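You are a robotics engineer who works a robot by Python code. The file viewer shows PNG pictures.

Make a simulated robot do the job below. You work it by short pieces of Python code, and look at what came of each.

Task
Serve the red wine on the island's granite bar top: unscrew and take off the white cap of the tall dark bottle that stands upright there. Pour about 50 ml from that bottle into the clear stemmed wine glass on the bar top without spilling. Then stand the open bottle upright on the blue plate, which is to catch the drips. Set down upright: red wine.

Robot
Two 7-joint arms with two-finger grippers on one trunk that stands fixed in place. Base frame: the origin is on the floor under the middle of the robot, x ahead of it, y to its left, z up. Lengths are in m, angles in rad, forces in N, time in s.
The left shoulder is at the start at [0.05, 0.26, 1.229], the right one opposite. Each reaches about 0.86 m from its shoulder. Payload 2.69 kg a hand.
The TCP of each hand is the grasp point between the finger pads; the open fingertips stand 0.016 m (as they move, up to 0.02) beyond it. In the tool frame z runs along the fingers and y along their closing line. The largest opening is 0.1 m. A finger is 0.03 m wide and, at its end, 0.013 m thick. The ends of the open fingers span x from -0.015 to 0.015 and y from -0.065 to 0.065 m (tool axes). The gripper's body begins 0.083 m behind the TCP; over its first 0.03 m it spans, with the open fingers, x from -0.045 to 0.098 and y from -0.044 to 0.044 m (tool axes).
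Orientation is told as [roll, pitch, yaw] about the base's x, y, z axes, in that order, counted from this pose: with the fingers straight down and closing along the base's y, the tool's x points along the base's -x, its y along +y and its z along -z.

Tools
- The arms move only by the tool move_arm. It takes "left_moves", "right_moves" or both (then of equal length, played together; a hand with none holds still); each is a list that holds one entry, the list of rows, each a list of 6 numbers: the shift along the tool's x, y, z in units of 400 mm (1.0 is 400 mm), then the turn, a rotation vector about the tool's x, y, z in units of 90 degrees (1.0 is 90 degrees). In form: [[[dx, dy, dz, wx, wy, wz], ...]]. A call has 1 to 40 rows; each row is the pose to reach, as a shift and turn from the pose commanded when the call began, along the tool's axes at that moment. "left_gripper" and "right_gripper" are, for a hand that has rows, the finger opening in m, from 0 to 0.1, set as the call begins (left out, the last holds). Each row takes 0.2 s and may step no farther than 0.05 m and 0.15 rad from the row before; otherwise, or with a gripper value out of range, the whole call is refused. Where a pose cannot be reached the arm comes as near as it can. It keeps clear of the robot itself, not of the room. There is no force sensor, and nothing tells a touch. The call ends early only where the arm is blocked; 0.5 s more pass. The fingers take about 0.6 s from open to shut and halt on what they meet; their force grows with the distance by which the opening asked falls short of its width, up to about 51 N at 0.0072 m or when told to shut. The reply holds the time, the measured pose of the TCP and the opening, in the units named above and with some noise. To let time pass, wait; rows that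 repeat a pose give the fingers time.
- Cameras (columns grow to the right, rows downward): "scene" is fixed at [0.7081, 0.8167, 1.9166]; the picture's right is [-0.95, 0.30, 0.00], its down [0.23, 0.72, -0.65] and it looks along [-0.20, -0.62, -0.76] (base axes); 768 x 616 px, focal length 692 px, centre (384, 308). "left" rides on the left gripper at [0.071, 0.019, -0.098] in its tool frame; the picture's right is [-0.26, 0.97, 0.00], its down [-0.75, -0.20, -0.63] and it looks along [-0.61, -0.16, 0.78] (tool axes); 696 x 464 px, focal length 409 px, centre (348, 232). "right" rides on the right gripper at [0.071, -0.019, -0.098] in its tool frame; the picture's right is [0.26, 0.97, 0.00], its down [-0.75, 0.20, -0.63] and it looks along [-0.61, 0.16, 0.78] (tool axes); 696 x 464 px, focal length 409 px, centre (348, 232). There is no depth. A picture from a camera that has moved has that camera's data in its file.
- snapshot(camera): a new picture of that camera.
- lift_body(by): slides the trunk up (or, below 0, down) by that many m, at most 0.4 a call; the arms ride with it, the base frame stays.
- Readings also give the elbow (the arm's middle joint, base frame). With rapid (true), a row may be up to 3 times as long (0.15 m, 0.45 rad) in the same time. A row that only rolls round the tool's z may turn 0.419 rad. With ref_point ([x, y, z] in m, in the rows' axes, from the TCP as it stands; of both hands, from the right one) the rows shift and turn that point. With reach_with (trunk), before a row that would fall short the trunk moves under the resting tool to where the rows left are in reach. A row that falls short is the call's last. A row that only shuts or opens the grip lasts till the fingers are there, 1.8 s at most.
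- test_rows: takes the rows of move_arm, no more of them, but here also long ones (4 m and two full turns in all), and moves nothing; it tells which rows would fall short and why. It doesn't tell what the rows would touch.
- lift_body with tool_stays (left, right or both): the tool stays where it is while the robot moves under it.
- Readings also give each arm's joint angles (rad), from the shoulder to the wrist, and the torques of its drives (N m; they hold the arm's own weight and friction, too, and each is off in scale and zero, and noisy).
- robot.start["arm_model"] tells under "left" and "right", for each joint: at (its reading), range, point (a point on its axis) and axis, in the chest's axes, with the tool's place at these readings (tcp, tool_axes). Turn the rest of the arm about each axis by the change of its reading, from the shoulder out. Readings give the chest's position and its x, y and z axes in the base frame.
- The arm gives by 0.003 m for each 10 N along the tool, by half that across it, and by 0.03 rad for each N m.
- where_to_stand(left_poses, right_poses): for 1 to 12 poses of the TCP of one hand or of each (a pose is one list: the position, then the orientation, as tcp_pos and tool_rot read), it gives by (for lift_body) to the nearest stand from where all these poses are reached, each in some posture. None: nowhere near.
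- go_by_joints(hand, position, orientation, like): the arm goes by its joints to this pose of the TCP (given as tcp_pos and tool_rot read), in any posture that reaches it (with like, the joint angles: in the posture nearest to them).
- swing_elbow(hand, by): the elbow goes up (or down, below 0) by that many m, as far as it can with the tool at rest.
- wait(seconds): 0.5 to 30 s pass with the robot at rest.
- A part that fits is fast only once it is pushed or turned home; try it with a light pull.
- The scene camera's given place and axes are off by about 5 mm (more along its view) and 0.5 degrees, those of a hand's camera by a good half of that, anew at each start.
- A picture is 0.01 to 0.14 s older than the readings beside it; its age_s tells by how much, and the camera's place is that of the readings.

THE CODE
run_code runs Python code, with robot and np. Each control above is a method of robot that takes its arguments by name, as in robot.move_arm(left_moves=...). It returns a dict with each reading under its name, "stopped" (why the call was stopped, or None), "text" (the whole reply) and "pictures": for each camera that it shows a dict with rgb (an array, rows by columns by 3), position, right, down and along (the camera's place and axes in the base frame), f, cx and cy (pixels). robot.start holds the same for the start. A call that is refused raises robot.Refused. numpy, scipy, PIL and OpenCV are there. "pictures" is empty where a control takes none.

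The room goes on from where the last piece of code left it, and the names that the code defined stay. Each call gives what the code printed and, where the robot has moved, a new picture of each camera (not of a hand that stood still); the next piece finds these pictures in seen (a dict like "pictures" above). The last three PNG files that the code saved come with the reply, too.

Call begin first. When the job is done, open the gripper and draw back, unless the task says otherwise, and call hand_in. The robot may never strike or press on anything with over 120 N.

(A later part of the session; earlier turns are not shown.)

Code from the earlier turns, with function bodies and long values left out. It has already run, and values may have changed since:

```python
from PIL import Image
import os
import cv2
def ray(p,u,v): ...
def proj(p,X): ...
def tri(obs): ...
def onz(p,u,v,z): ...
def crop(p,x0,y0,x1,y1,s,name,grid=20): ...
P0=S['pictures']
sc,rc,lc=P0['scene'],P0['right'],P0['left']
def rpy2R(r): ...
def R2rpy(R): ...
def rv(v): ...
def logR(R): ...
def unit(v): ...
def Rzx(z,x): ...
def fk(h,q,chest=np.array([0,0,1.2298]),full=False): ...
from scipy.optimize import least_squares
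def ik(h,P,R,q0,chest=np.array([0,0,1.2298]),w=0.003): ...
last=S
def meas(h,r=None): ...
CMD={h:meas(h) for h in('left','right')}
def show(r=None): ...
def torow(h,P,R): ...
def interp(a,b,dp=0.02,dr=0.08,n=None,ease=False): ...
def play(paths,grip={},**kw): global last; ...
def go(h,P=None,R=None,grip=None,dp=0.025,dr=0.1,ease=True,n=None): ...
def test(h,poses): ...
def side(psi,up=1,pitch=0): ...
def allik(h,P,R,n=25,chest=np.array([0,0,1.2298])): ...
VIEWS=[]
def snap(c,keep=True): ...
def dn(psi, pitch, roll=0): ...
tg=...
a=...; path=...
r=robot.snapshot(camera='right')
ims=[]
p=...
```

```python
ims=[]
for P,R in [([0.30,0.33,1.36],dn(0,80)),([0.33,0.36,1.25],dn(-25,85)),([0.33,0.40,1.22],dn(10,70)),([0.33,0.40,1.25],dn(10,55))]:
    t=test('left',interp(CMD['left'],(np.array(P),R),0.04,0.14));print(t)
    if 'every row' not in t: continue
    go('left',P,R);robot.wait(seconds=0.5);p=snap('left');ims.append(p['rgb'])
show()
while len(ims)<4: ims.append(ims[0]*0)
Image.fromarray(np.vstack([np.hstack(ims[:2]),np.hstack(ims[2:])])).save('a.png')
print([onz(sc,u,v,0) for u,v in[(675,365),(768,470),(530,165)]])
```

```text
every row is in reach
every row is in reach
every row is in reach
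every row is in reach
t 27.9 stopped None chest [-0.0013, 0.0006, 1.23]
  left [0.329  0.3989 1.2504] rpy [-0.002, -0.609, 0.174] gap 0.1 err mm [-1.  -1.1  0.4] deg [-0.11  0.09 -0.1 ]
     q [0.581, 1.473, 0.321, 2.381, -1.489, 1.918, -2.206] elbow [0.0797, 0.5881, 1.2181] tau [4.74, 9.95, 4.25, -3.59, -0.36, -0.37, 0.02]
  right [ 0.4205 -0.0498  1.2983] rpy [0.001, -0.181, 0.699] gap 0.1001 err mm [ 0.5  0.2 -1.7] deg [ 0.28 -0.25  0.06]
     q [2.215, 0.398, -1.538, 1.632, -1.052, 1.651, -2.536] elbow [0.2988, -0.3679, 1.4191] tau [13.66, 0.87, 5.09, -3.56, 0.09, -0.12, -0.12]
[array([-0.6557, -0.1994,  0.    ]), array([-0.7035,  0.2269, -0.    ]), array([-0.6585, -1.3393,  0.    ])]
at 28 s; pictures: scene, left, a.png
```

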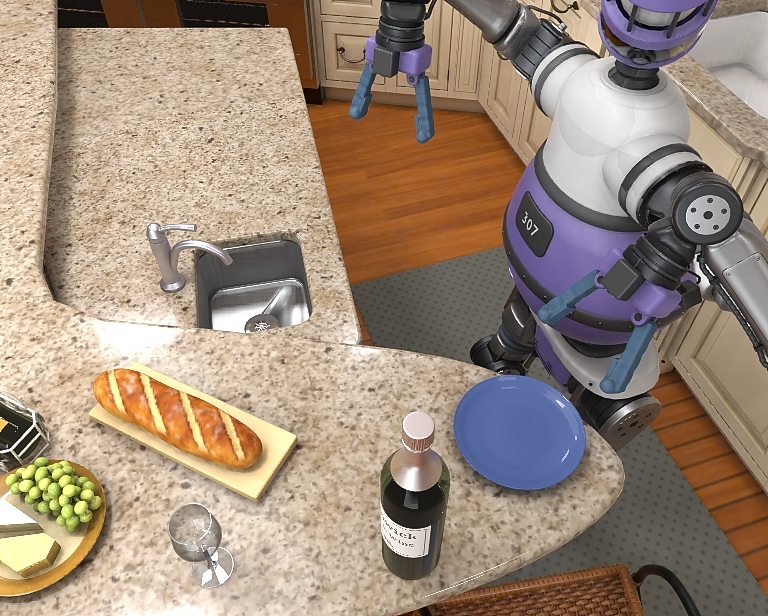

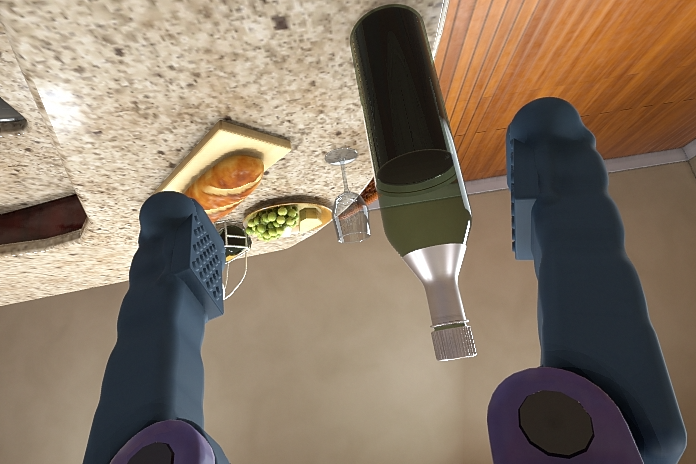

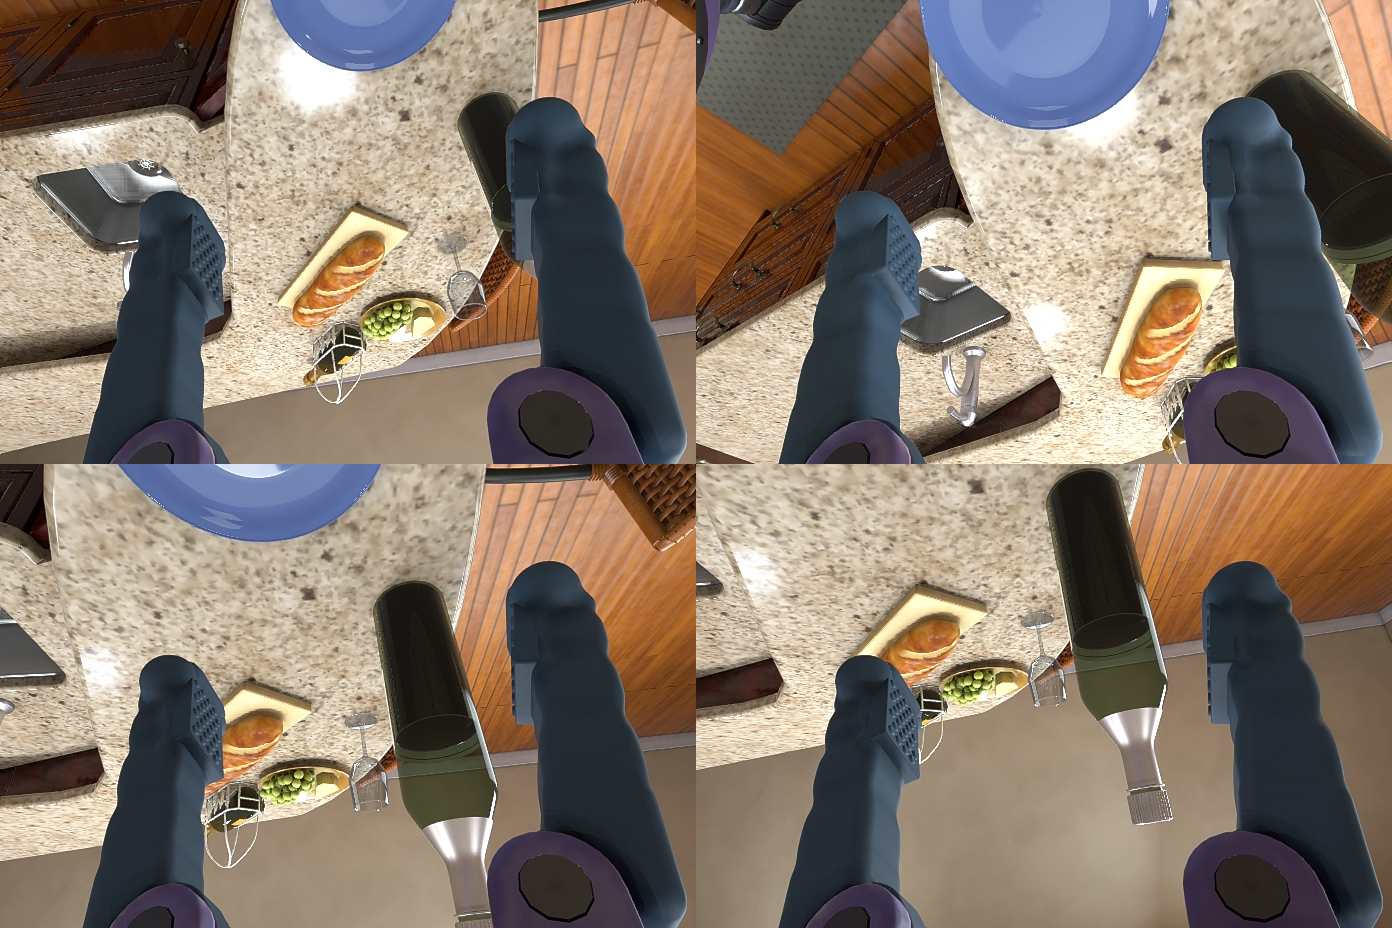

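```python
CAL={c:np.zeros(6) for c in('scene','left','right')}
def cal(p,C=None):
    C=(C or CAL)[p['cam']]
    Rm=np.stack([p['right'],p['down'],p['along']],1);U,_,Vt=np.linalg.svd(Rm);Rm=U@Vt
    R2=Rm@rv(C[3:]);q=dict(p);q['position']=p['position']+Rm@C[:3];q['right'],q['down'],q['along']=R2.T;return q
X0,X1,Y0,Y1,RES=0.2,1.0,0.0,0.56,0.001
gx,gy=np.meshgrid(np.arange(X0,X1,RES),np.arange(Y0,Y1,RES))
def rect(p,z):
    G=np.stack([gx,gy,gx*0+z],-1);uv=proj(p,G.reshape(-1,3)).reshape(*gx.shape,2).astype(np.float32)
    dep=(G-p['position'])@p['along']
    im=cv2.remap(p['rgb'],uv[...,0]-.5,uv[...,1]-.5,cv2.INTER_LINEAR)
    H,W=p['rgb'].shape[:2];ok=(dep>0)&(uv[...,0]>2)&(uv[...,0]<W-2)&(uv[...,1]>2)&(uv[...,1]<H-2)
    return im,ok
bar=np.array([[0.99,-0.09],[0.78,0.01],[0.53,0.13],[0.40,0.19],[0.33,0.25],[0.25,0.36],[0.24,0.45],[0.30,0.50],[0.46,0.535],[0.60,0.535],[0.8,0.5],[1.0,0.42]])
barm=cv2.fillPoly(np.zeros(gx.shape,np.uint8),[((bar-[X0,Y0])/RES).astype(np.int32)],1)>0
barm&=np.hypot(gx-0.344,gy-0.356)>0.12
barm&=~(cv2.fillPoly(np.zeros(gx.shape,np.uint8),[((np.array([[0.75,0.36],[0.65,0.26],[0.90,0.02],[1.0,0.12]])-[X0,Y0])/RES).astype(np.int32)],1)>0)
def matches(z,srch):
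    Vs=[cal(v) for v in VIEWS];Rs=[]
    for v in Vs:
        im,ok=rect(v,z);g=cv2.cvtColor(im,cv2.COLOR_RGB2GRAY).astype(np.float32)
        ok&=barm&(im[...,0]>im[...,2])&(cv2.blur(g,(7,7))>90)
        g=cv2.GaussianBlur(g,(0,0),1.2)-cv2.GaussianBlur(g,(0,0),6)
        Rs.append((g,cv2.erode(ok.astype(np.uint8),np.ones((41,41),np.uint8))>0))
    M=[];h=20
    for i in range(len(Vs)):
        for j in range(i+1,len(Vs)):
            for y in range(h+srch,gx.shape[0]-h-srch-1,30):
                for x in range(h+srch,gx.shape[1]-h-srch-1,30):
                    if not(Rs[i][1][y,x] and Rs[j][1][y,x]):continue
                    c=cv2.matchTemplate(Rs[j][0][y-h-srch:y+h+srch+1,x-h-srch:x+h+srch+1],Rs[i][0][y-h:y+h+1,x-h:x+h+1],cv2.TM_CCOEFF_NORMED)
                    _,m,_,(a,b)=cv2.minMaxLoc(c)
                    if m<0.6 or a in(0,2*srch) or b in(0,2*srch):continue
                    da=.5*(c[b,a-1]-c[b,a+1])/(c[b,a-1]-2*m+c[b,a+1]);db=.5*(c[b-1,a]-c[b+1,a])/(c[b-1,a]-2*m+c[b+1,a])
                    A=np.array([gx[y,x],gy[y,x],z]);B=A+RES*np.array([a-srch+da,b-srch+db,0])
                    M.append((i,j,*proj(Vs[i],A),*proj(Vs[j],B)))
    return np.array(M)
def BA(M,z0):
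    n=len(VIEWS);I=M[:,0].astype(int);J=M[:,1].astype(int)
    def f(x):
        C={'scene':x[:6],'left':x[6:12],'right':x[12:18]};z=x[18];E=x[19:].reshape(n,6)
        Vs=[cal(v,{v['cam']:C[v['cam']]+E[k]}) for k,v in enumerate(VIEWS)]
        O=np.array([v['position'] for v in Vs]);Rm=np.array([np.stack([v['right'],v['down'],v['along']],1) for v in Vs]);K=np.array([[v['f'],v['cx'],v['cy']] for v in Vs])
        def hit(I,uv):
            d=np.einsum('nij,nj->ni',Rm[I],np.c_[(uv-K[I,1:])/K[I,:1],np.ones(len(I))]);return O[I]+d*((z-O[I,2])/d[:,2])[:,None]
        r=(hit(I,M[:,2:4])-hit(J,M[:,4:6]))[:,:2].ravel()/0.001
        pr=np.r_[x[:3]/.005,x[3:6]/.009,x[6:9]/.003,x[9:12]/.005,x[12:15]/.003,x[15:18]/.005,(E/np.array([.0004]*3+[.001]*3)).ravel()]
        return np.r_[r,pr]
    s=least_squares(f,np.r_[CAL['scene'],CAL['left'],CAL['right'],z0,np.zeros(6*n)],loss='soft_l1',x_scale=0.001)
    r=s.fun[:2*len(M)];print('n',len(M),'med',np.median(abs(r)),'z',s.x[18]);
    cov=np.linalg.inv(s.jac.T@s.jac);print('sd',np.sqrt(np.diag(cov))[:19]*1e3)
    return s.x
ZT=0.97
for srch in(18,6):
    M=matches(ZT,srch);x=BA(M,ZT);CAL.update(scene=x[:6],left=x[6:12],right=x[12:18]);ZT=x[18]
    print({k:np.round(v*1e3,1) for k,v in CAL.items()})
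print(np.round(x[19:].reshape(-1,6)*1e3,1))
```

```text
n 3855 med 0.047015599417346565 z 0.9706371991078415
sd [1.45   1.4222 1.3878 1.3523 1.5101 1.3665 0.6657 1.059  0.6072 0.6694 1.1147 0.9332 0.7124 0.8414 0.6709 0.6156 1.0185 0.7384 1.2321]
{'scene': array([-5.8, -5.3,  8.9,  0.1,  0.2,  9.5]), 'left': array([-1.1,  0.9, -5.3,  3.1, -1.7,  3.1]), 'right': array([-2.1, -2.3,  1.7,  3.1,  1.8,  0.1])}
n 3723 med 0.0436263516221877 z 0.9702955388773757
sd [1.485  1.3847 1.3667 1.3247 1.5251 1.3725 0.6698 1.0589 0.6133 0.6634 1.1172 0.9272 0.7186 0.8393 0.6737 0.6243 1.0203 0.7316 1.2399]
{'scene': array([-6. , -4.9,  8.7,  0.4,  0.3,  9.4]), 'left': array([-1.1,  0.7, -5.4,  3.1, -1.7,  3.1]), 'right': array([-2. , -2.6,  1.7,  3.1,  1.7,  0. ])}
[[-0.  -0.   0.   0.   0.   0.1]
 [ 0.2 -0.5  0.1  1.2 -0.6 -0.4]
 [-0.2 -0.  -0.3 -0.5 -2.6  0.9]
 [-0.3  0.2 -0.2 -0.1 -0.2  0.4]
 [ 0.  -0.2 -0.1  0.7  0.2  0.2]
 [-0.4  0.   0.3 -0.5 -0.5 -0.9]
 [ 0.6 -0.1  0.   0.1  0.4 -0.5]
 [ 0.1  0.1 -0.  -0.2  0.2  0.3]
 [-0.1  0.4 -0.1 -0.7  0.4  0.8]
 [-0.1  0.3  0.8  0.3 -0.2 -0.6]
 [ 0.6 -0.1  0.2  0.2  0.3  1. ]
 [ 0.2 -0.1  0.   1.   0.5  0.1]
 [-0.3  0.  -1.  -0.7  0.3 -1.7]]
at 28 s; pictures: none, as the robot has not moved
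```

```python
V=[cal(v) for v in VIEWS]
for i,v in enumerate(V): print(i,v['cam'],v['position'])
print('cap top',tri([(V[0],418.2,425),(V[1],686.5,435.5)]))
gf=tri([(V[0],213,567.2),(V[1],461.8,323.5),(V[7],353,22)]);print('glass foot',gf)
gr=tri([(V[0],190,523.9),(V[1],478.5,388.8),(V[7],323,170)]);print('glass rim',gr)
def sideview(p,c,z0,z1,w,res):
    d=unit(np.r_[np.array(c)-p['position'][:2],0]);e=np.array([d[1],-d[0],0])
    a,z=np.meshgrid(np.arange(-w,w,res),np.arange(z1,z0,-res))
    G=np.r_[c,0]+a[...,None]*e+z[...,None]*np.array([0,0,1])
    uv=proj(p,G.reshape(-1,3)).reshape(*a.shape,2).astype(np.float32)
    im=cv2.remap(p['rgb'],uv[...,0]-.5,uv[...,1]-.5,cv2.INTER_CUBIC)
    for zz in np.arange(np.ceil(z0*100),z1*100)/100:
        Y=int(round((z1-zz)/res));cv2.line(im,(0,Y),(10,Y),(255,0,0),1);cv2.putText(im,'%.2f'%zz,(12,Y+4),0,0.35,(255,0,0),1)
    for aa in np.arange(-int(w*100),int(w*100)+1)/100:
        X=int(round((aa+w)/res));cv2.line(im,(X,0),(X,8 if aa else 2000),(255,0,0),1)
    return im
Image.fromarray(np.hstack([sideview(V[i],[0.5690,0.478],0.95,1.33,0.06,0.0004) for i in(4,5,11,12)])).save('a.png')
Image.fromarray(np.hstack([sideview(V[i],gr[0][:2],0.95,1.14,0.05,0.0002) for i in(7,6,12)])).save('b.png')
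```

```text
0 scene [0.711  0.806  1.9132]
1 right [0.2365 0.0025 1.5096]
2 left [0.0949 0.2769 1.5397]
3 right [ 0.335  -0.0044  1.3936]
4 right [0.3784 0.0206 1.3246]
5 right [0.4393 0.0528 1.2152]
6 right [0.4571 0.0479 1.3225]
7 right [0.5436 0.1277 1.1704]
8 right [ 0.367  -0.1233  1.3789]
9 left [0.2094 0.3489 1.4508]
10 left [0.2624 0.41   1.3475]
11 left [0.2242 0.3999 1.293 ]
12 left [0.2107 0.3976 1.2943]
cap top (array([0.57  , 0.4688, 1.3065]), [array([-1.9, -0.6]), array([ 1.9, -0.8])])
glass foot (array([0.8301, 0.4053, 0.97  ]), [array([-0. ,  0.3]), array([-0.7, -0.5]), array([0.4, 1.7])])
glass rim (array([0.8307, 0.4054, 1.1155]), [array([-0.9, -0.4]), array([ 0.3, -0.6]), array([0.3, 0.3])])
at 28 s; pictures: a.png, b.png
```

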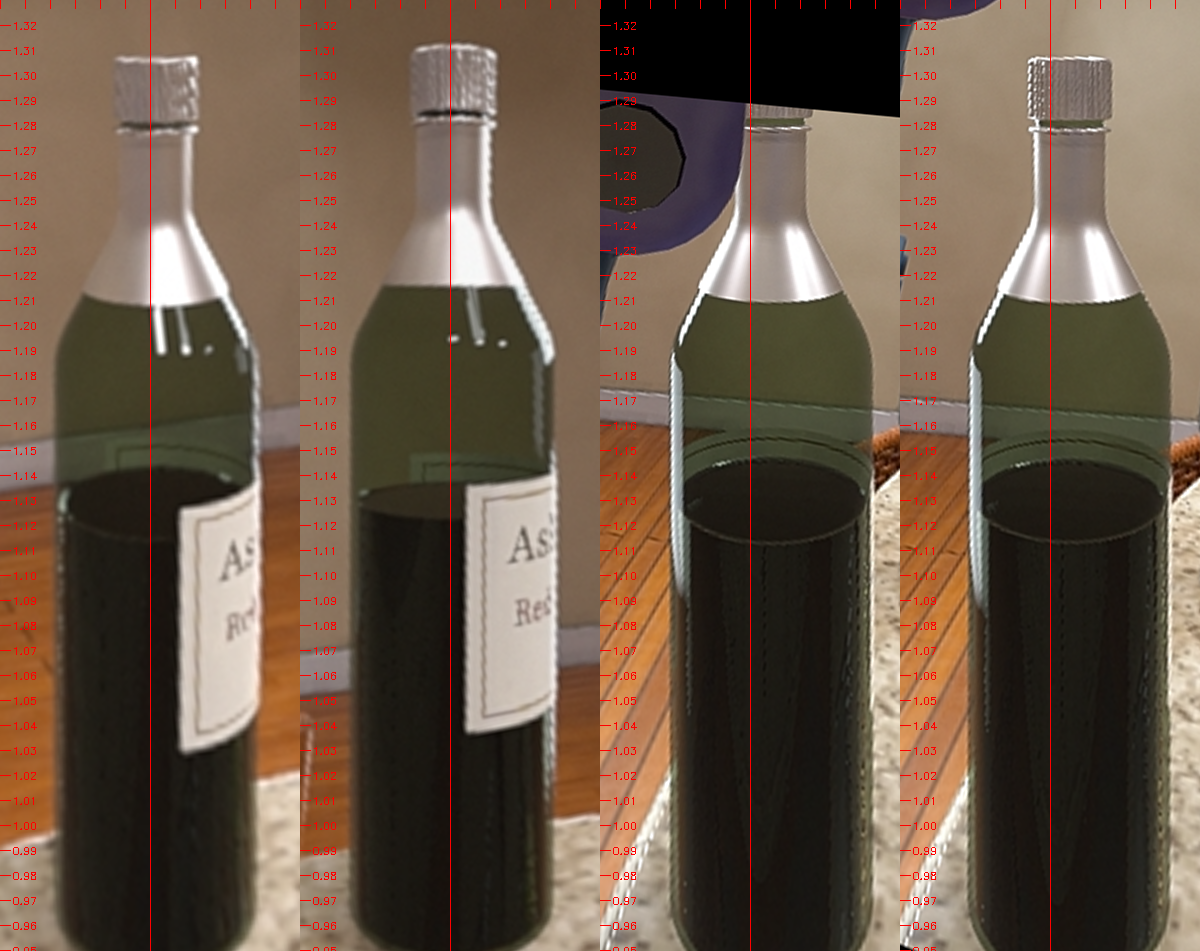

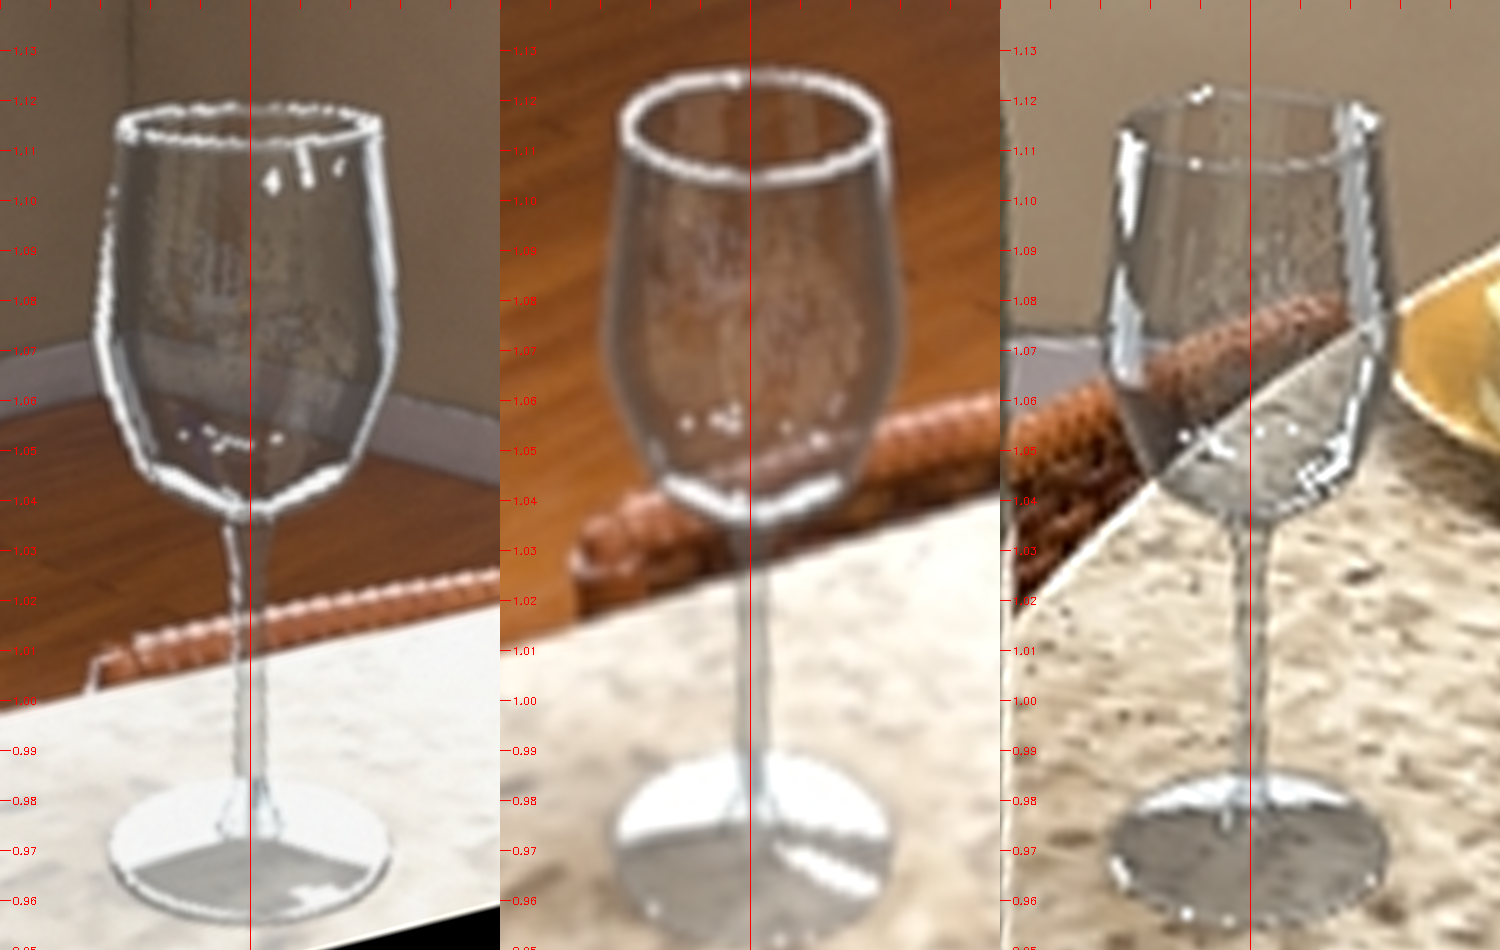

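```python
BOT=np.array([0.5682,0.4696]);GL=np.array([0.8305,0.4054])
Image.fromarray(np.hstack([sideview(V[i],BOT,1.1,1.32,0.05,0.00022) for i in(5,12,1)])).save('a.png')
ims=[]
for g in(0.1,0.078,0.033):
    go('left',grip=g,n=5);p=snap('scene',False);q=snap('left',False)
    ims.append(np.vstack([cv2.resize(p['rgb'][220:420,510:730],(484,440),interpolation=cv2.INTER_CUBIC),cv2.resize(q['rgb'],(484,323))]))
go('left',grip=0.1,n=5)
Image.fromarray(np.hstack(ims)).save('b.png')
print(tri([(V[4],418,234),(V[5],406,141)]),tri([(V[4],619,238),(V[5],620,171)]))
```

```text
(array([0.549 , 0.7106, 0.9595]), [array([-1.4,  0.7]), array([ 1.7, -0.6])]) (array([0.1991, 0.8102, 0.945 ]), [array([-0.,  0.]), array([ 0.1, -0. ])])
at 34 s; pictures: scene, a.png, b.png
```

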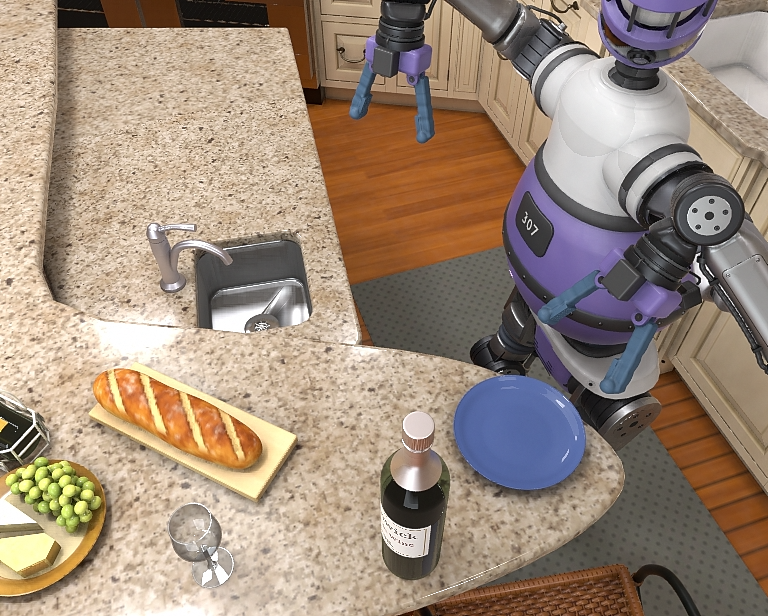

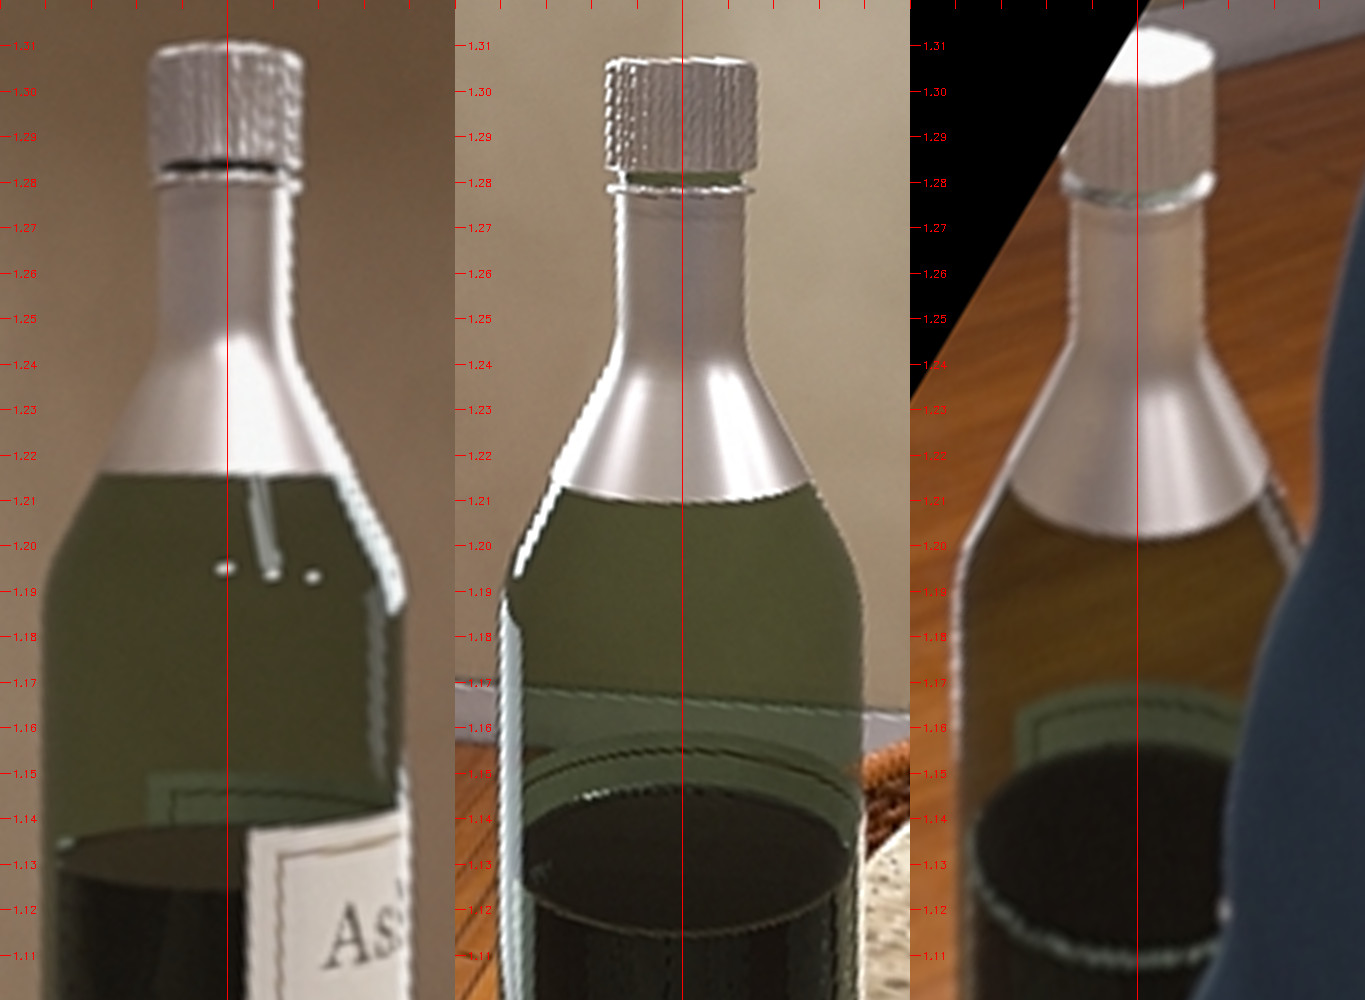

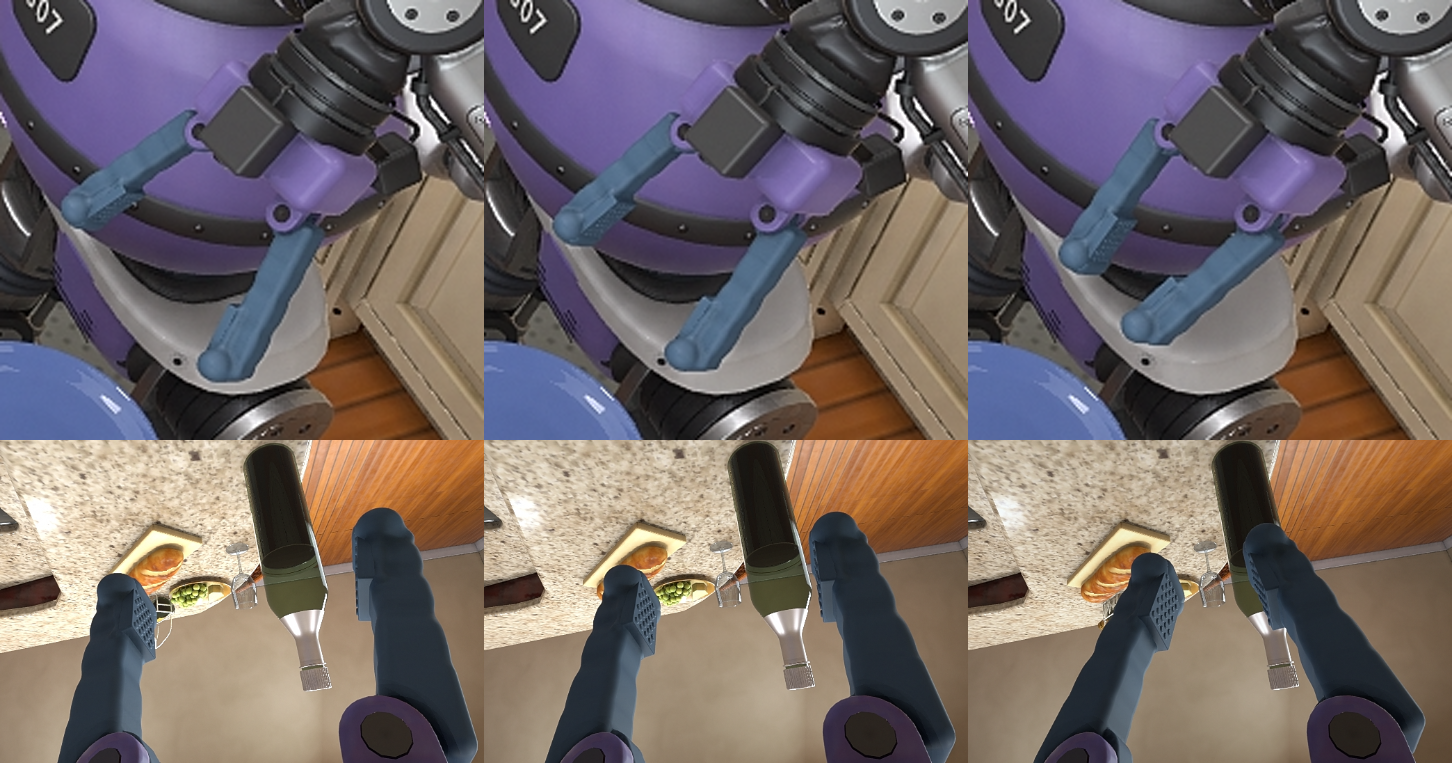

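```python
PADS={}
for g in(0.1,0.078,0.033,0.0):
    go('left',grip=g,n=5);PADS[g]=snap('left',False);print(g,last['left_finger_gap'])
go('left',grip=0.1,n=5)
ims=[]
for g,x0 in[(0.1,130),(0.078,160),(0.033,220),(0.0,260)]:
    im=np.clip(PADS[g]['rgb'].astype(float)*2,0,255).astype(np.uint8);crop(im,x0,140,x0+110,330,4,'t.png',10);ims.append(np.array(Image.open('t.png')))
os.remove('t.png')
Image.fromarray(np.hstack(ims)).save('a.png')
```

```text
0.1 0.0999
0.078 0.0778
0.033 0.0332
0.0 0.0
at 42 s; pictures: scene, a.png
```

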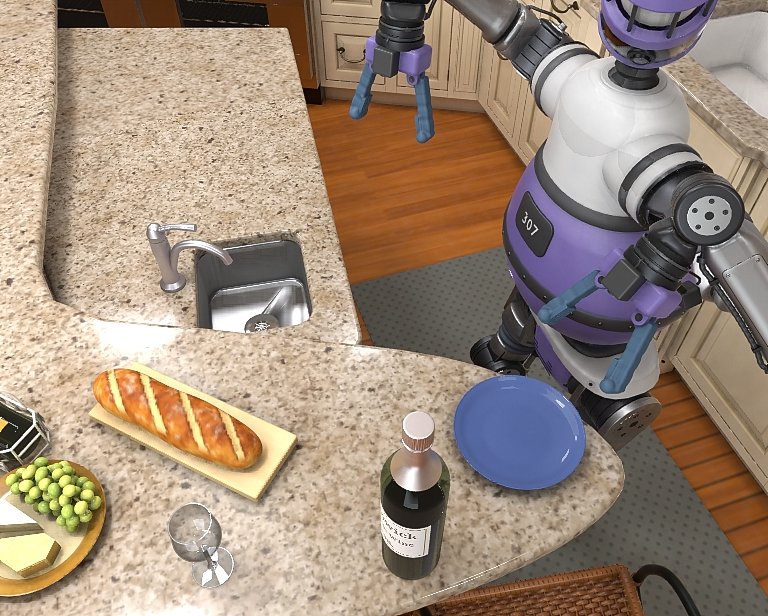

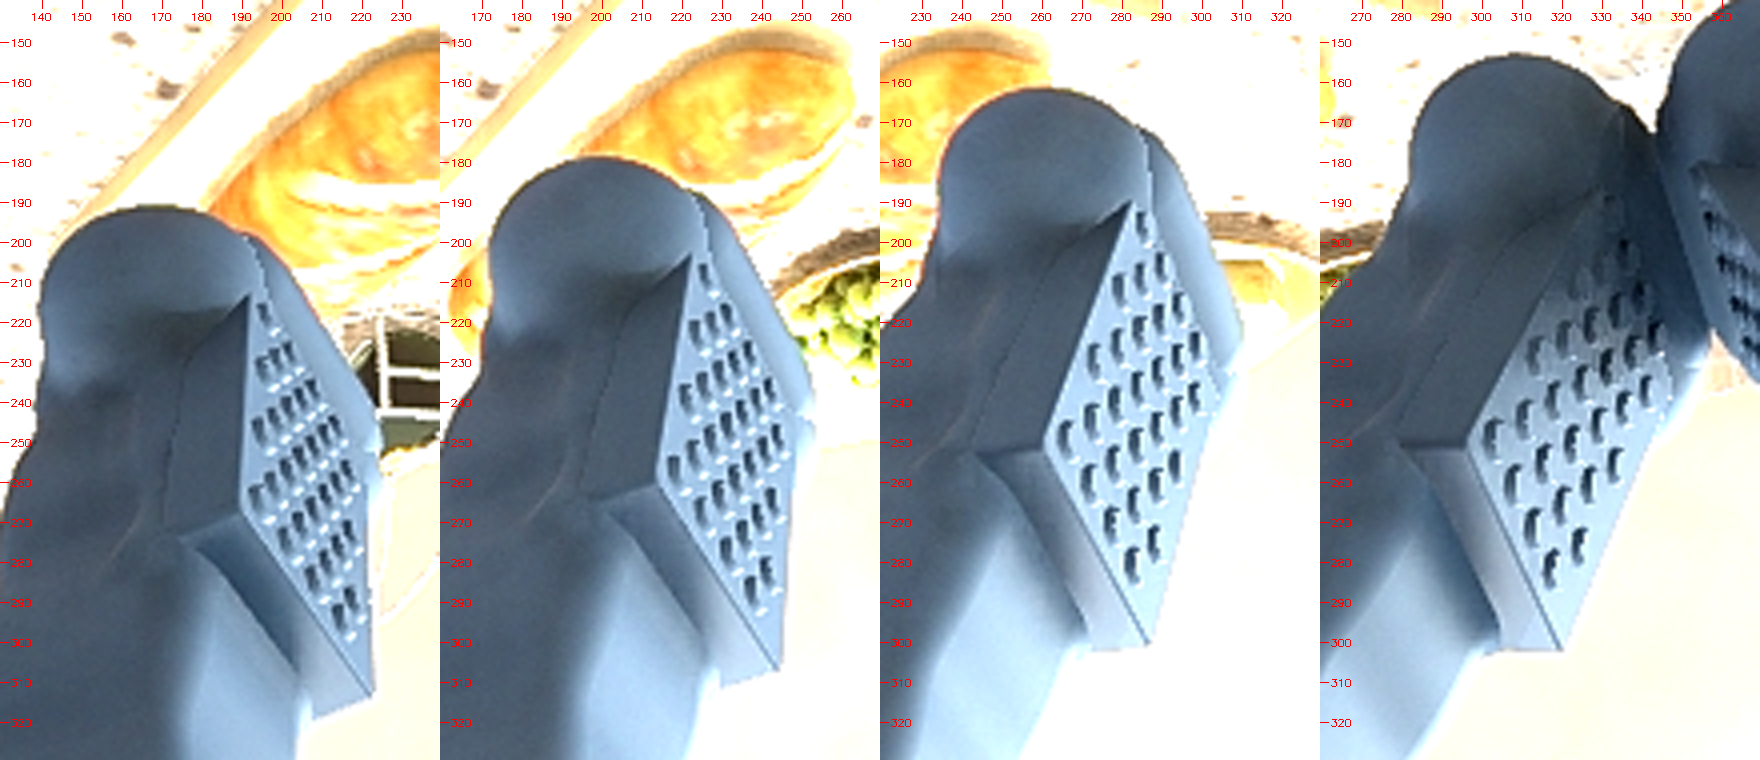

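```python
Pm,Rm=meas('left')
def intool(p,Pm,Rm):
    q=dict(p);q['position']=Rm.T@(p['position']-Pm)
    for k in('right','down','along'):q[k]=Rm.T@p[k]
    return q
LT=intool(cal(PADS[0.1]),Pm,Rm);print(LT['position'],LT['along'])
def onx(p,u,v,x):
    o,d=ray(p,u,v);return o+d*(x-o[0])/d[0]
for g,tip,rn,rf in[(0.1,(192.3,213),(190,267),(223.3,313.5)),(0.078,(222.8,203),(213.8,261),(245,307)),(0.033,(283,190),(260.5,251.5),(288,301)),(0,(331,186),(296.5,251.5),(320.5,302.5))]:
    s=least_squares(lambda w:(onx(LT,*rn,w[0])-onx(LT,*rf,-w[0]))[1:],[0.012]);w=s.x[0]
    a,b=onx(LT,*tip,w),onx(LT,*rn,w);print(g,'w',w,s.fun,'tip',a,'rear',b,'slant',np.degrees(np.arctan2(b[1]-a[1],a[2]-b[2])))
```

```text
[ 0.072   0.0185 -0.1036] [-0.608  -0.1638  0.7769]
0.1 w 0.009855631851473031 [-0.0001 -0.    ] tip [ 0.0099 -0.0499  0.0021] rear [ 0.0099 -0.0418 -0.025 ] slant 16.78899698102465
0.078 w 0.009663985594948065 [-0.0002 -0.0002] tip [ 0.0097 -0.0399  0.0042] rear [ 0.0097 -0.0351 -0.0243] slant 9.523839712721657
0.033 w 0.009925562274437126 [-0.0001 -0.0001] tip [ 0.0099 -0.0191  0.003 ] rear [ 0.0099 -0.0216 -0.0248] slant -5.211785144175944
0 w 0.009838393648008596 [-0. -0.] tip [ 0.0098 -0.0035 -0.0009] rear [ 0.0098 -0.0115 -0.0276] slant -16.783190522996765
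at 42 s; pictures: none, as the robot has not moved
```

```python
PITCH=10;HG=0.132;DEEP=0.008
# bottle frame: origin at the base centre, z along its axis, x = horizontal approach direction of the left hand
def Bframe(base,psi,tilt=0):
    return np.array(base,float),rv([0,0,np.radians(psi)])@rv([np.radians(tilt),0,0])   # tilt>0: top leans to the hand's right
G_R=dn(0,PITCH);G_P=np.array([0,0,HG])+DEEP*G_R[:,2]
def tcp_of(B): return B[0]+B[1]@G_P,B[1]@G_R
def Bat(pt,loc,psi,tilt):
    R=Bframe([0,0,0],psi,tilt)[1];return np.array(pt)-R@np.array(loc),R
Bg=Bframe([*BOT,ZT],-5)
Pg,Rg=tcp_of(Bg)
Bu=Bat([0.48,0.25,1.15],[0,0,HG],-35,25)
LIP=np.array([0,-0.012,0.335])
seq=[('pre',(Pg-0.1*np.array([Rg[0,2],Rg[1,2],0]),Rg)),('grasp',(Pg,Rg)),('lift',(Pg+[0,0,0.04],Rg)),('uncap',tcp_of(Bu)),
 ('prepour',tcp_of(Bat([0.72,0.50,1.16],[0,0,HG],30,0))),('pour60',tcp_of(Bat([*GL,1.18],LIP,30,60))),('pour',tcp_of(Bat([*GL,1.135],LIP,30,85))),
 ('prepour',tcp_of(Bat([0.68,0.50,1.16],[0,0,HG],30,0))),('plate',tcp_of(Bframe([0.344,0.35,0.98],-45)))]
Pp,Rp=seq[-1][1];seq.append(('back',(Pp-0.1*np.array([Rp[0,2],Rp[1,2],0]),Rp)))
for q in(np.array([0.2,1.1,-0.4,2.1,-0.5,-0.6,1.6]),np.array([0.8,1.43,-1.19,1.97,-0.59,-0.79,2.02])):
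    a=seq[0][1]
    for n,b in seq:
        for P,R in interp(a,b,0.04,0.15): q,e=ik('left',P,R,q)
        a=b;print(n,b[0],np.round(q,2),'%.4f'%e,'elbow',fk('left',q,full=True)[2][3])
capP=Bu[0]+Bu[1]@[0,0,0.327];ax=Bu[1][:,2];print(capP,ax)
for q in allik('right',capP,Rzx(-ax,[0,-1,0]),10): print(np.round(q,2),fk('right',q,full=True)[2][3])
```

```text
pre [0.4779 0.4775 1.1009] [ 0.46  1.88 -0.99  2.17 -0.93 -0.49  2.58] 0.0002 elbow [0.022  0.5791 1.3117]
grasp [0.576  0.4689 1.1009] [ 0.52  1.51 -0.77  1.92 -0.24 -0.31  1.74] 0.0001 elbow [0.0794 0.5885 1.2075]
lift [0.576  0.4689 1.1409] [ 0.61  1.55 -0.76  1.94  0.09 -0.31  1.46] 0.0001 elbow [0.0745 0.5895 1.2202]
uncap [0.4868 0.246  1.1487] [ 0.73  1.45 -0.89  2.37  0.17 -0.37  0.83] 0.0000 elbow [0.0966 0.5856 1.197 ]
prepour [0.7268 0.5039 1.1586] [ 1.    0.83 -0.76  1.4  -0.03 -0.98  1.1 ] 0.0000 elbow [0.2545 0.4934 1.1159]
pour60 [0.7458 0.5678 1.0882] [ 1.1   0.81 -1.11  1.07 -0.26 -0.87  0.51] 0.0000 elbow [0.2699 0.4855 1.1292]
pour [0.735  0.5866 1.1291] [ 1.19  0.88 -1.22  1.13 -0.26 -0.91  0.14] 0.0000 elbow [0.2616 0.5023 1.1536]
prepour [0.6868 0.5039 1.1586] [ 0.93  0.94 -0.75  1.58 -0.   -1.05  1.16] 0.0000 elbow [0.2228 0.519  1.1187]
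plate [0.3496 0.3444 1.1106] [-0.61  2.57 -0.81  2.4  -1.69 -1.53  3.  ] 0.0327 elbow [0.2155 0.4518 1.4422]
back [0.2799 0.4141 1.1106] [-0.79  2.57 -1.12  2.24 -1.91 -1.91  3.  ] 0.0185 elbow [0.2459 0.4549 1.4113]
pre [0.4779 0.4775 1.1009] [ 0.88  1.83 -1.33  2.17 -0.82 -0.39  2.37] 0.0001 elbow [0.002  0.5839 1.2755]
grasp [0.576  0.4689 1.1009] [ 0.91  1.52 -1.17  1.92 -0.3  -0.31  1.82] 0.0001 elbow [0.0814 0.5888 1.2151]
lift [0.576  0.4689 1.1409] [ 0.99  1.55 -1.15  1.94  0.06 -0.3   1.49] 0.0001 elbow [0.075  0.5896 1.2233]
uncap [0.4868 0.246  1.1487] [ 1.05  1.47 -1.22  2.37  0.08 -0.37  0.94] 0.0000 elbow [0.0987 0.5864 1.2097]
prepour [0.7268 0.5039 1.1586] [ 1.18  0.92 -1.07  1.4   0.04 -0.98  1.28] 0.0000 elbow [0.2524 0.5109 1.1567]
pour60 [0.7458 0.5678 1.0882] [ 1.26  0.84 -1.4   1.07 -0.17 -0.9   0.65] 0.0000 elbow [0.2747 0.4923 1.1602]
pour [0.735  0.5866 1.1291] [ 1.36  0.9  -1.52  1.13 -0.17 -0.93  0.27] 0.0000 elbow [0.2657 0.5063 1.1842]
prepour [0.6868 0.5039 1.1586] [ 1.15  1.04 -1.1   1.59  0.06 -1.05  1.34] 0.0000 elbow [0.2214 0.5348 1.1636]
plate [0.3496 0.3444 1.1106] [ 1.83  2.15 -2.05  2.35 -0.48  0.54  1.7 ] 0.0000 elbow [-0.1065  0.5467  1.1786]
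back [0.2799 0.4141 1.1106] [ 1.79  2.41 -1.93  2.24 -0.43  0.92  1.62] 0.0000 elbow [-0.1762  0.494   1.1716]
[0.4327 0.1825 1.3267] [-0.2424 -0.3462  0.9063]
[ 2.3  -0.16 -1.61  1.11  2.14 -1.33 -0.29] [ 0.2906 -0.1879  1.4447]
[ 1.98 -0.22 -1.13  1.11 -1.55  1.65  2.95] [ 0.3381 -0.1689  1.3639]
at 42 s; pictures: none, as the robot has not moved
```

```python
qL=np.array(last['left_joint angles'])
A=(np.array([0.2,0.45,1.36]),dn(10,75))
q=qL
for P,R in interp(CMD['left'],A,0.04,0.15): q,e=ik('left',P,R,q)
qA=q;print(qA,e,test('left',interp(CMD['left'],A,0.04,0.15)))
for P,R in[([0.28,0.55,1.3],dn(-30,10)),([0.25,0.6,1.3],dn(-30,10)),([0.3,0.6,1.3],dn(-15,10)),([0.3,0.65,1.3],dn(0,10))]:
    qB,e=ik('left',np.array(P),R,np.array([1.5,2.0,-1.8,2.2,-0.5,0.3,1.8]));print(P,np.round(qB,2),e,fk('left',qB,full=True)[2][[3,5]])
    tr=np.array([fk('left',qA+(qB-qA)*s)[0] for s in np.linspace(0,1,11)]);print('  ',tr.min(0),tr.max(0))
```

```text
[ 0.9191  2.1237  0.0259  1.9913 -0.8461  2.0071 -2.587 ] 1.82291354412289e-05 every row is in reach
[0.28, 0.55, 1.3] [ 1.55  2.34 -1.24  1.91 -0.27  1.04  2.03] 4.9993249016130714e-05 [[-0.1667  0.5094  1.2415]
 [ 0.1052  0.6509  1.3354]]
   [0.2   0.448 1.3  ] [0.28 0.55 1.36]
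[0.25, 0.6, 1.3] [ 1.55  2.34 -1.25  1.72 -0.25  1.21  1.96] 6.100112313267664e-05 [[-0.1652  0.5107  1.2414]
 [ 0.0752  0.7009  1.3354]]
   [0.2  0.45 1.3 ] [0.25 0.6  1.36]
[0.3, 0.6, 1.3] [ 1.46  2.36 -1.23  1.9  -0.33  0.79  2.09] 4.6309830813487336e-05 [[-0.1698  0.5051  1.2605]
 [ 0.105   0.6523  1.3354]]
   [0.2    0.4478 1.3   ] [0.3002 0.6    1.36  ]
[0.3, 0.65, 1.3] [ 1.34  2.42 -1.22  1.92 -0.35  0.55  2.14] 4.603443621467471e-05 [[-0.1773  0.4926  1.2892]
 [ 0.0981  0.65    1.3354]]
   [0.2    0.4467 1.3   ] [0.3136 0.65   1.36  ]
at 42 s; pictures: scene
```

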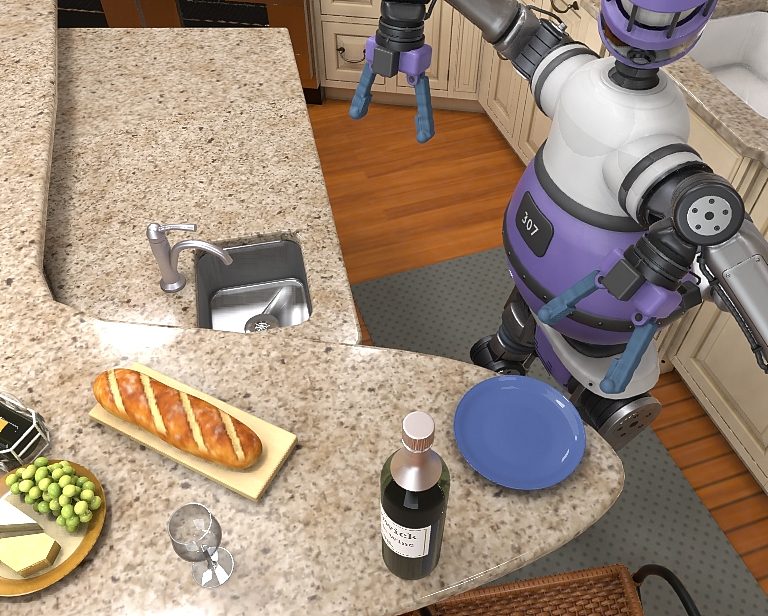

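```python
def gj(h,P,R,like):
    global last
    r=robot.go_by_joints(hand=h,position=[float(x) for x in P],orientation=[float(x) for x in R2rpy(R)],like=[float(x) for x in like]);last=r
    CMD[h]=(np.array(P,float),R);return r
go('left',*A)
r=gj('left',[0.3,0.6,1.28],dn(-15,10),[1.46,2.3,-1.4,1.9,-0.33,0.7,2.0]);print(r['text']);show()
```

```text
t: 50.9
left_tcp_pos: [0.2997, 0.6005, 1.2804]
left_tool_rot: [-0.025, -1.397, -0.241]
left_finger_gap: 0.0997
left_joint angles: [1.426, 2.384, -1.292, 1.922, -0.239, 0.763, 1.962]
left_joint torques: [-3.44, 1.62, 8.15, -1.61, 0.81, -0.28, -0.07]
left_elbow: [-0.1739, 0.5014, 1.2705]
right_tcp_pos: [0.4206, -0.0507, 1.2975]
right_tool_rot: [0.001, -0.181, 0.698]
right_finger_gap: 0.1001
right_joint angles: [2.21, 0.4, -1.539, 1.641, -1.056, 1.644, -2.532]
right_joint torques: [13.73, 1.21, 5.16, -3.88, 0.19, -0.04, -0.18]
right_elbow: [0.3002, -0.3691, 1.4226]
trunk travel left (down, up): [-0.287, 0.036]
chest position: [0.0004, -0.0001, 1.2323]
chest axes: [[1.0, 0.0, -0.0002], [0.0, 1.0, 0.0003], [0.0002, -0.0003, 1.0]]
t 50.9 stopped None chest [0.0004, -0.0001, 1.2323]
  left [0.2997 0.6005 1.2804] rpy [-0.025, -1.397, -0.241] gap 0.0997 err mm [-0.3  0.5  0.4] deg [-0.25  0.02 -0.22]
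     q [1.426, 2.384, -1.292, 1.922, -0.239, 0.763, 1.962] elbow [-0.1739, 0.5014, 1.2705] tau [-3.44, 1.62, 8.15, -1.61, 0.81, -0.28, -0.07]
  right [ 0.4206 -0.0507  1.2975] rpy [0.001, -0.181, 0.698] gap 0.1001 err mm [ 0.6 -0.7 -2.5] deg [ 0.28 -0.25  0.  ]
     q [2.21, 0.4, -1.539, 1.641, -1.056, 1.644, -2.532] elbow [0.3002, -0.3691, 1.4226] tau [13.73, 1.21, 5.16, -3.88, 0.19, -0.04, -0.18]
at 51 s; pictures: scene, left
```

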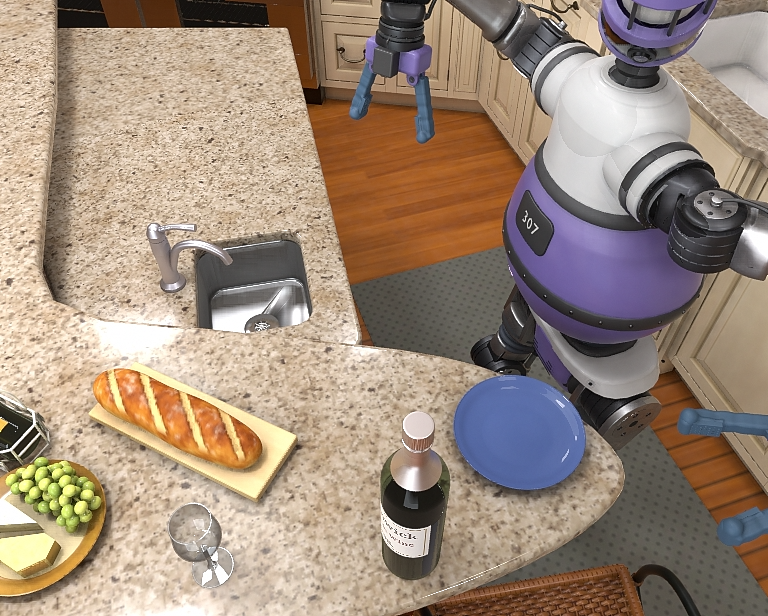

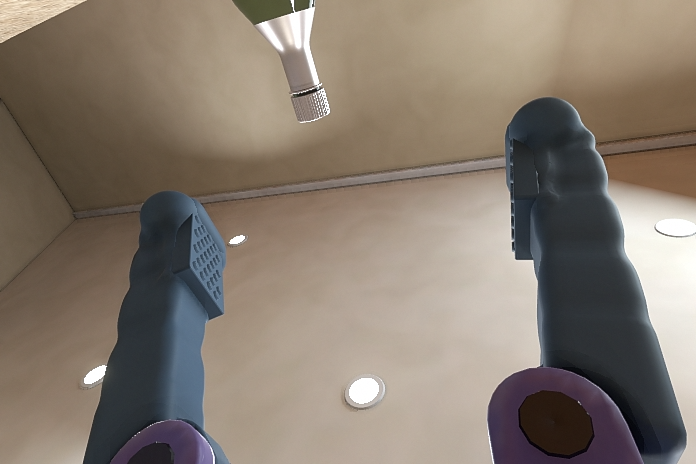

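```python
go('right',[0.47,0.08,1.22],dn(70,55))
fw=unit([Rg[0,2],Rg[1,2],0])
T=(Pg-0.12*fw+[0,0,0.04],Rg)
print(test('left',interp(CMD['left'],T,0.04,0.15)))
go('left',*T);show()
```

```text
every row is in reach
t 57.0 stopped None chest [-0.0006, -0.0005, 1.2306]
  left [0.4567 0.4796 1.1403] rpy [-0.002, -1.398, -0.091] gap 0.0997 err mm [ 0.2  0.2 -0.6] deg [-0.03 -0.1  -0.33]
     q [1.286, 1.932, -1.55, 2.243, -0.382, -0.239, 1.927] elbow [-0.0433, 0.5731, 1.2591] tau [2.59, 4.24, 7.55, 0.53, -0.23, -0.41, -0.08]
  right [0.4709 0.0797 1.2184] rpy [0.003, -0.613, 1.22] gap 0.1001 err mm [ 0.9 -0.3 -1.6] deg [ 0.16  0.09 -0.  ]
     q [1.894, 0.297, -1.491, 1.646, -1.351, 1.112, -2.958] elbow [0.3566, -0.3351, 1.3351] tau [15.78, 1.34, 6.6, -2.38, 0.11, -0.54, -0.16]
at 57 s; pictures: scene, right, left
```

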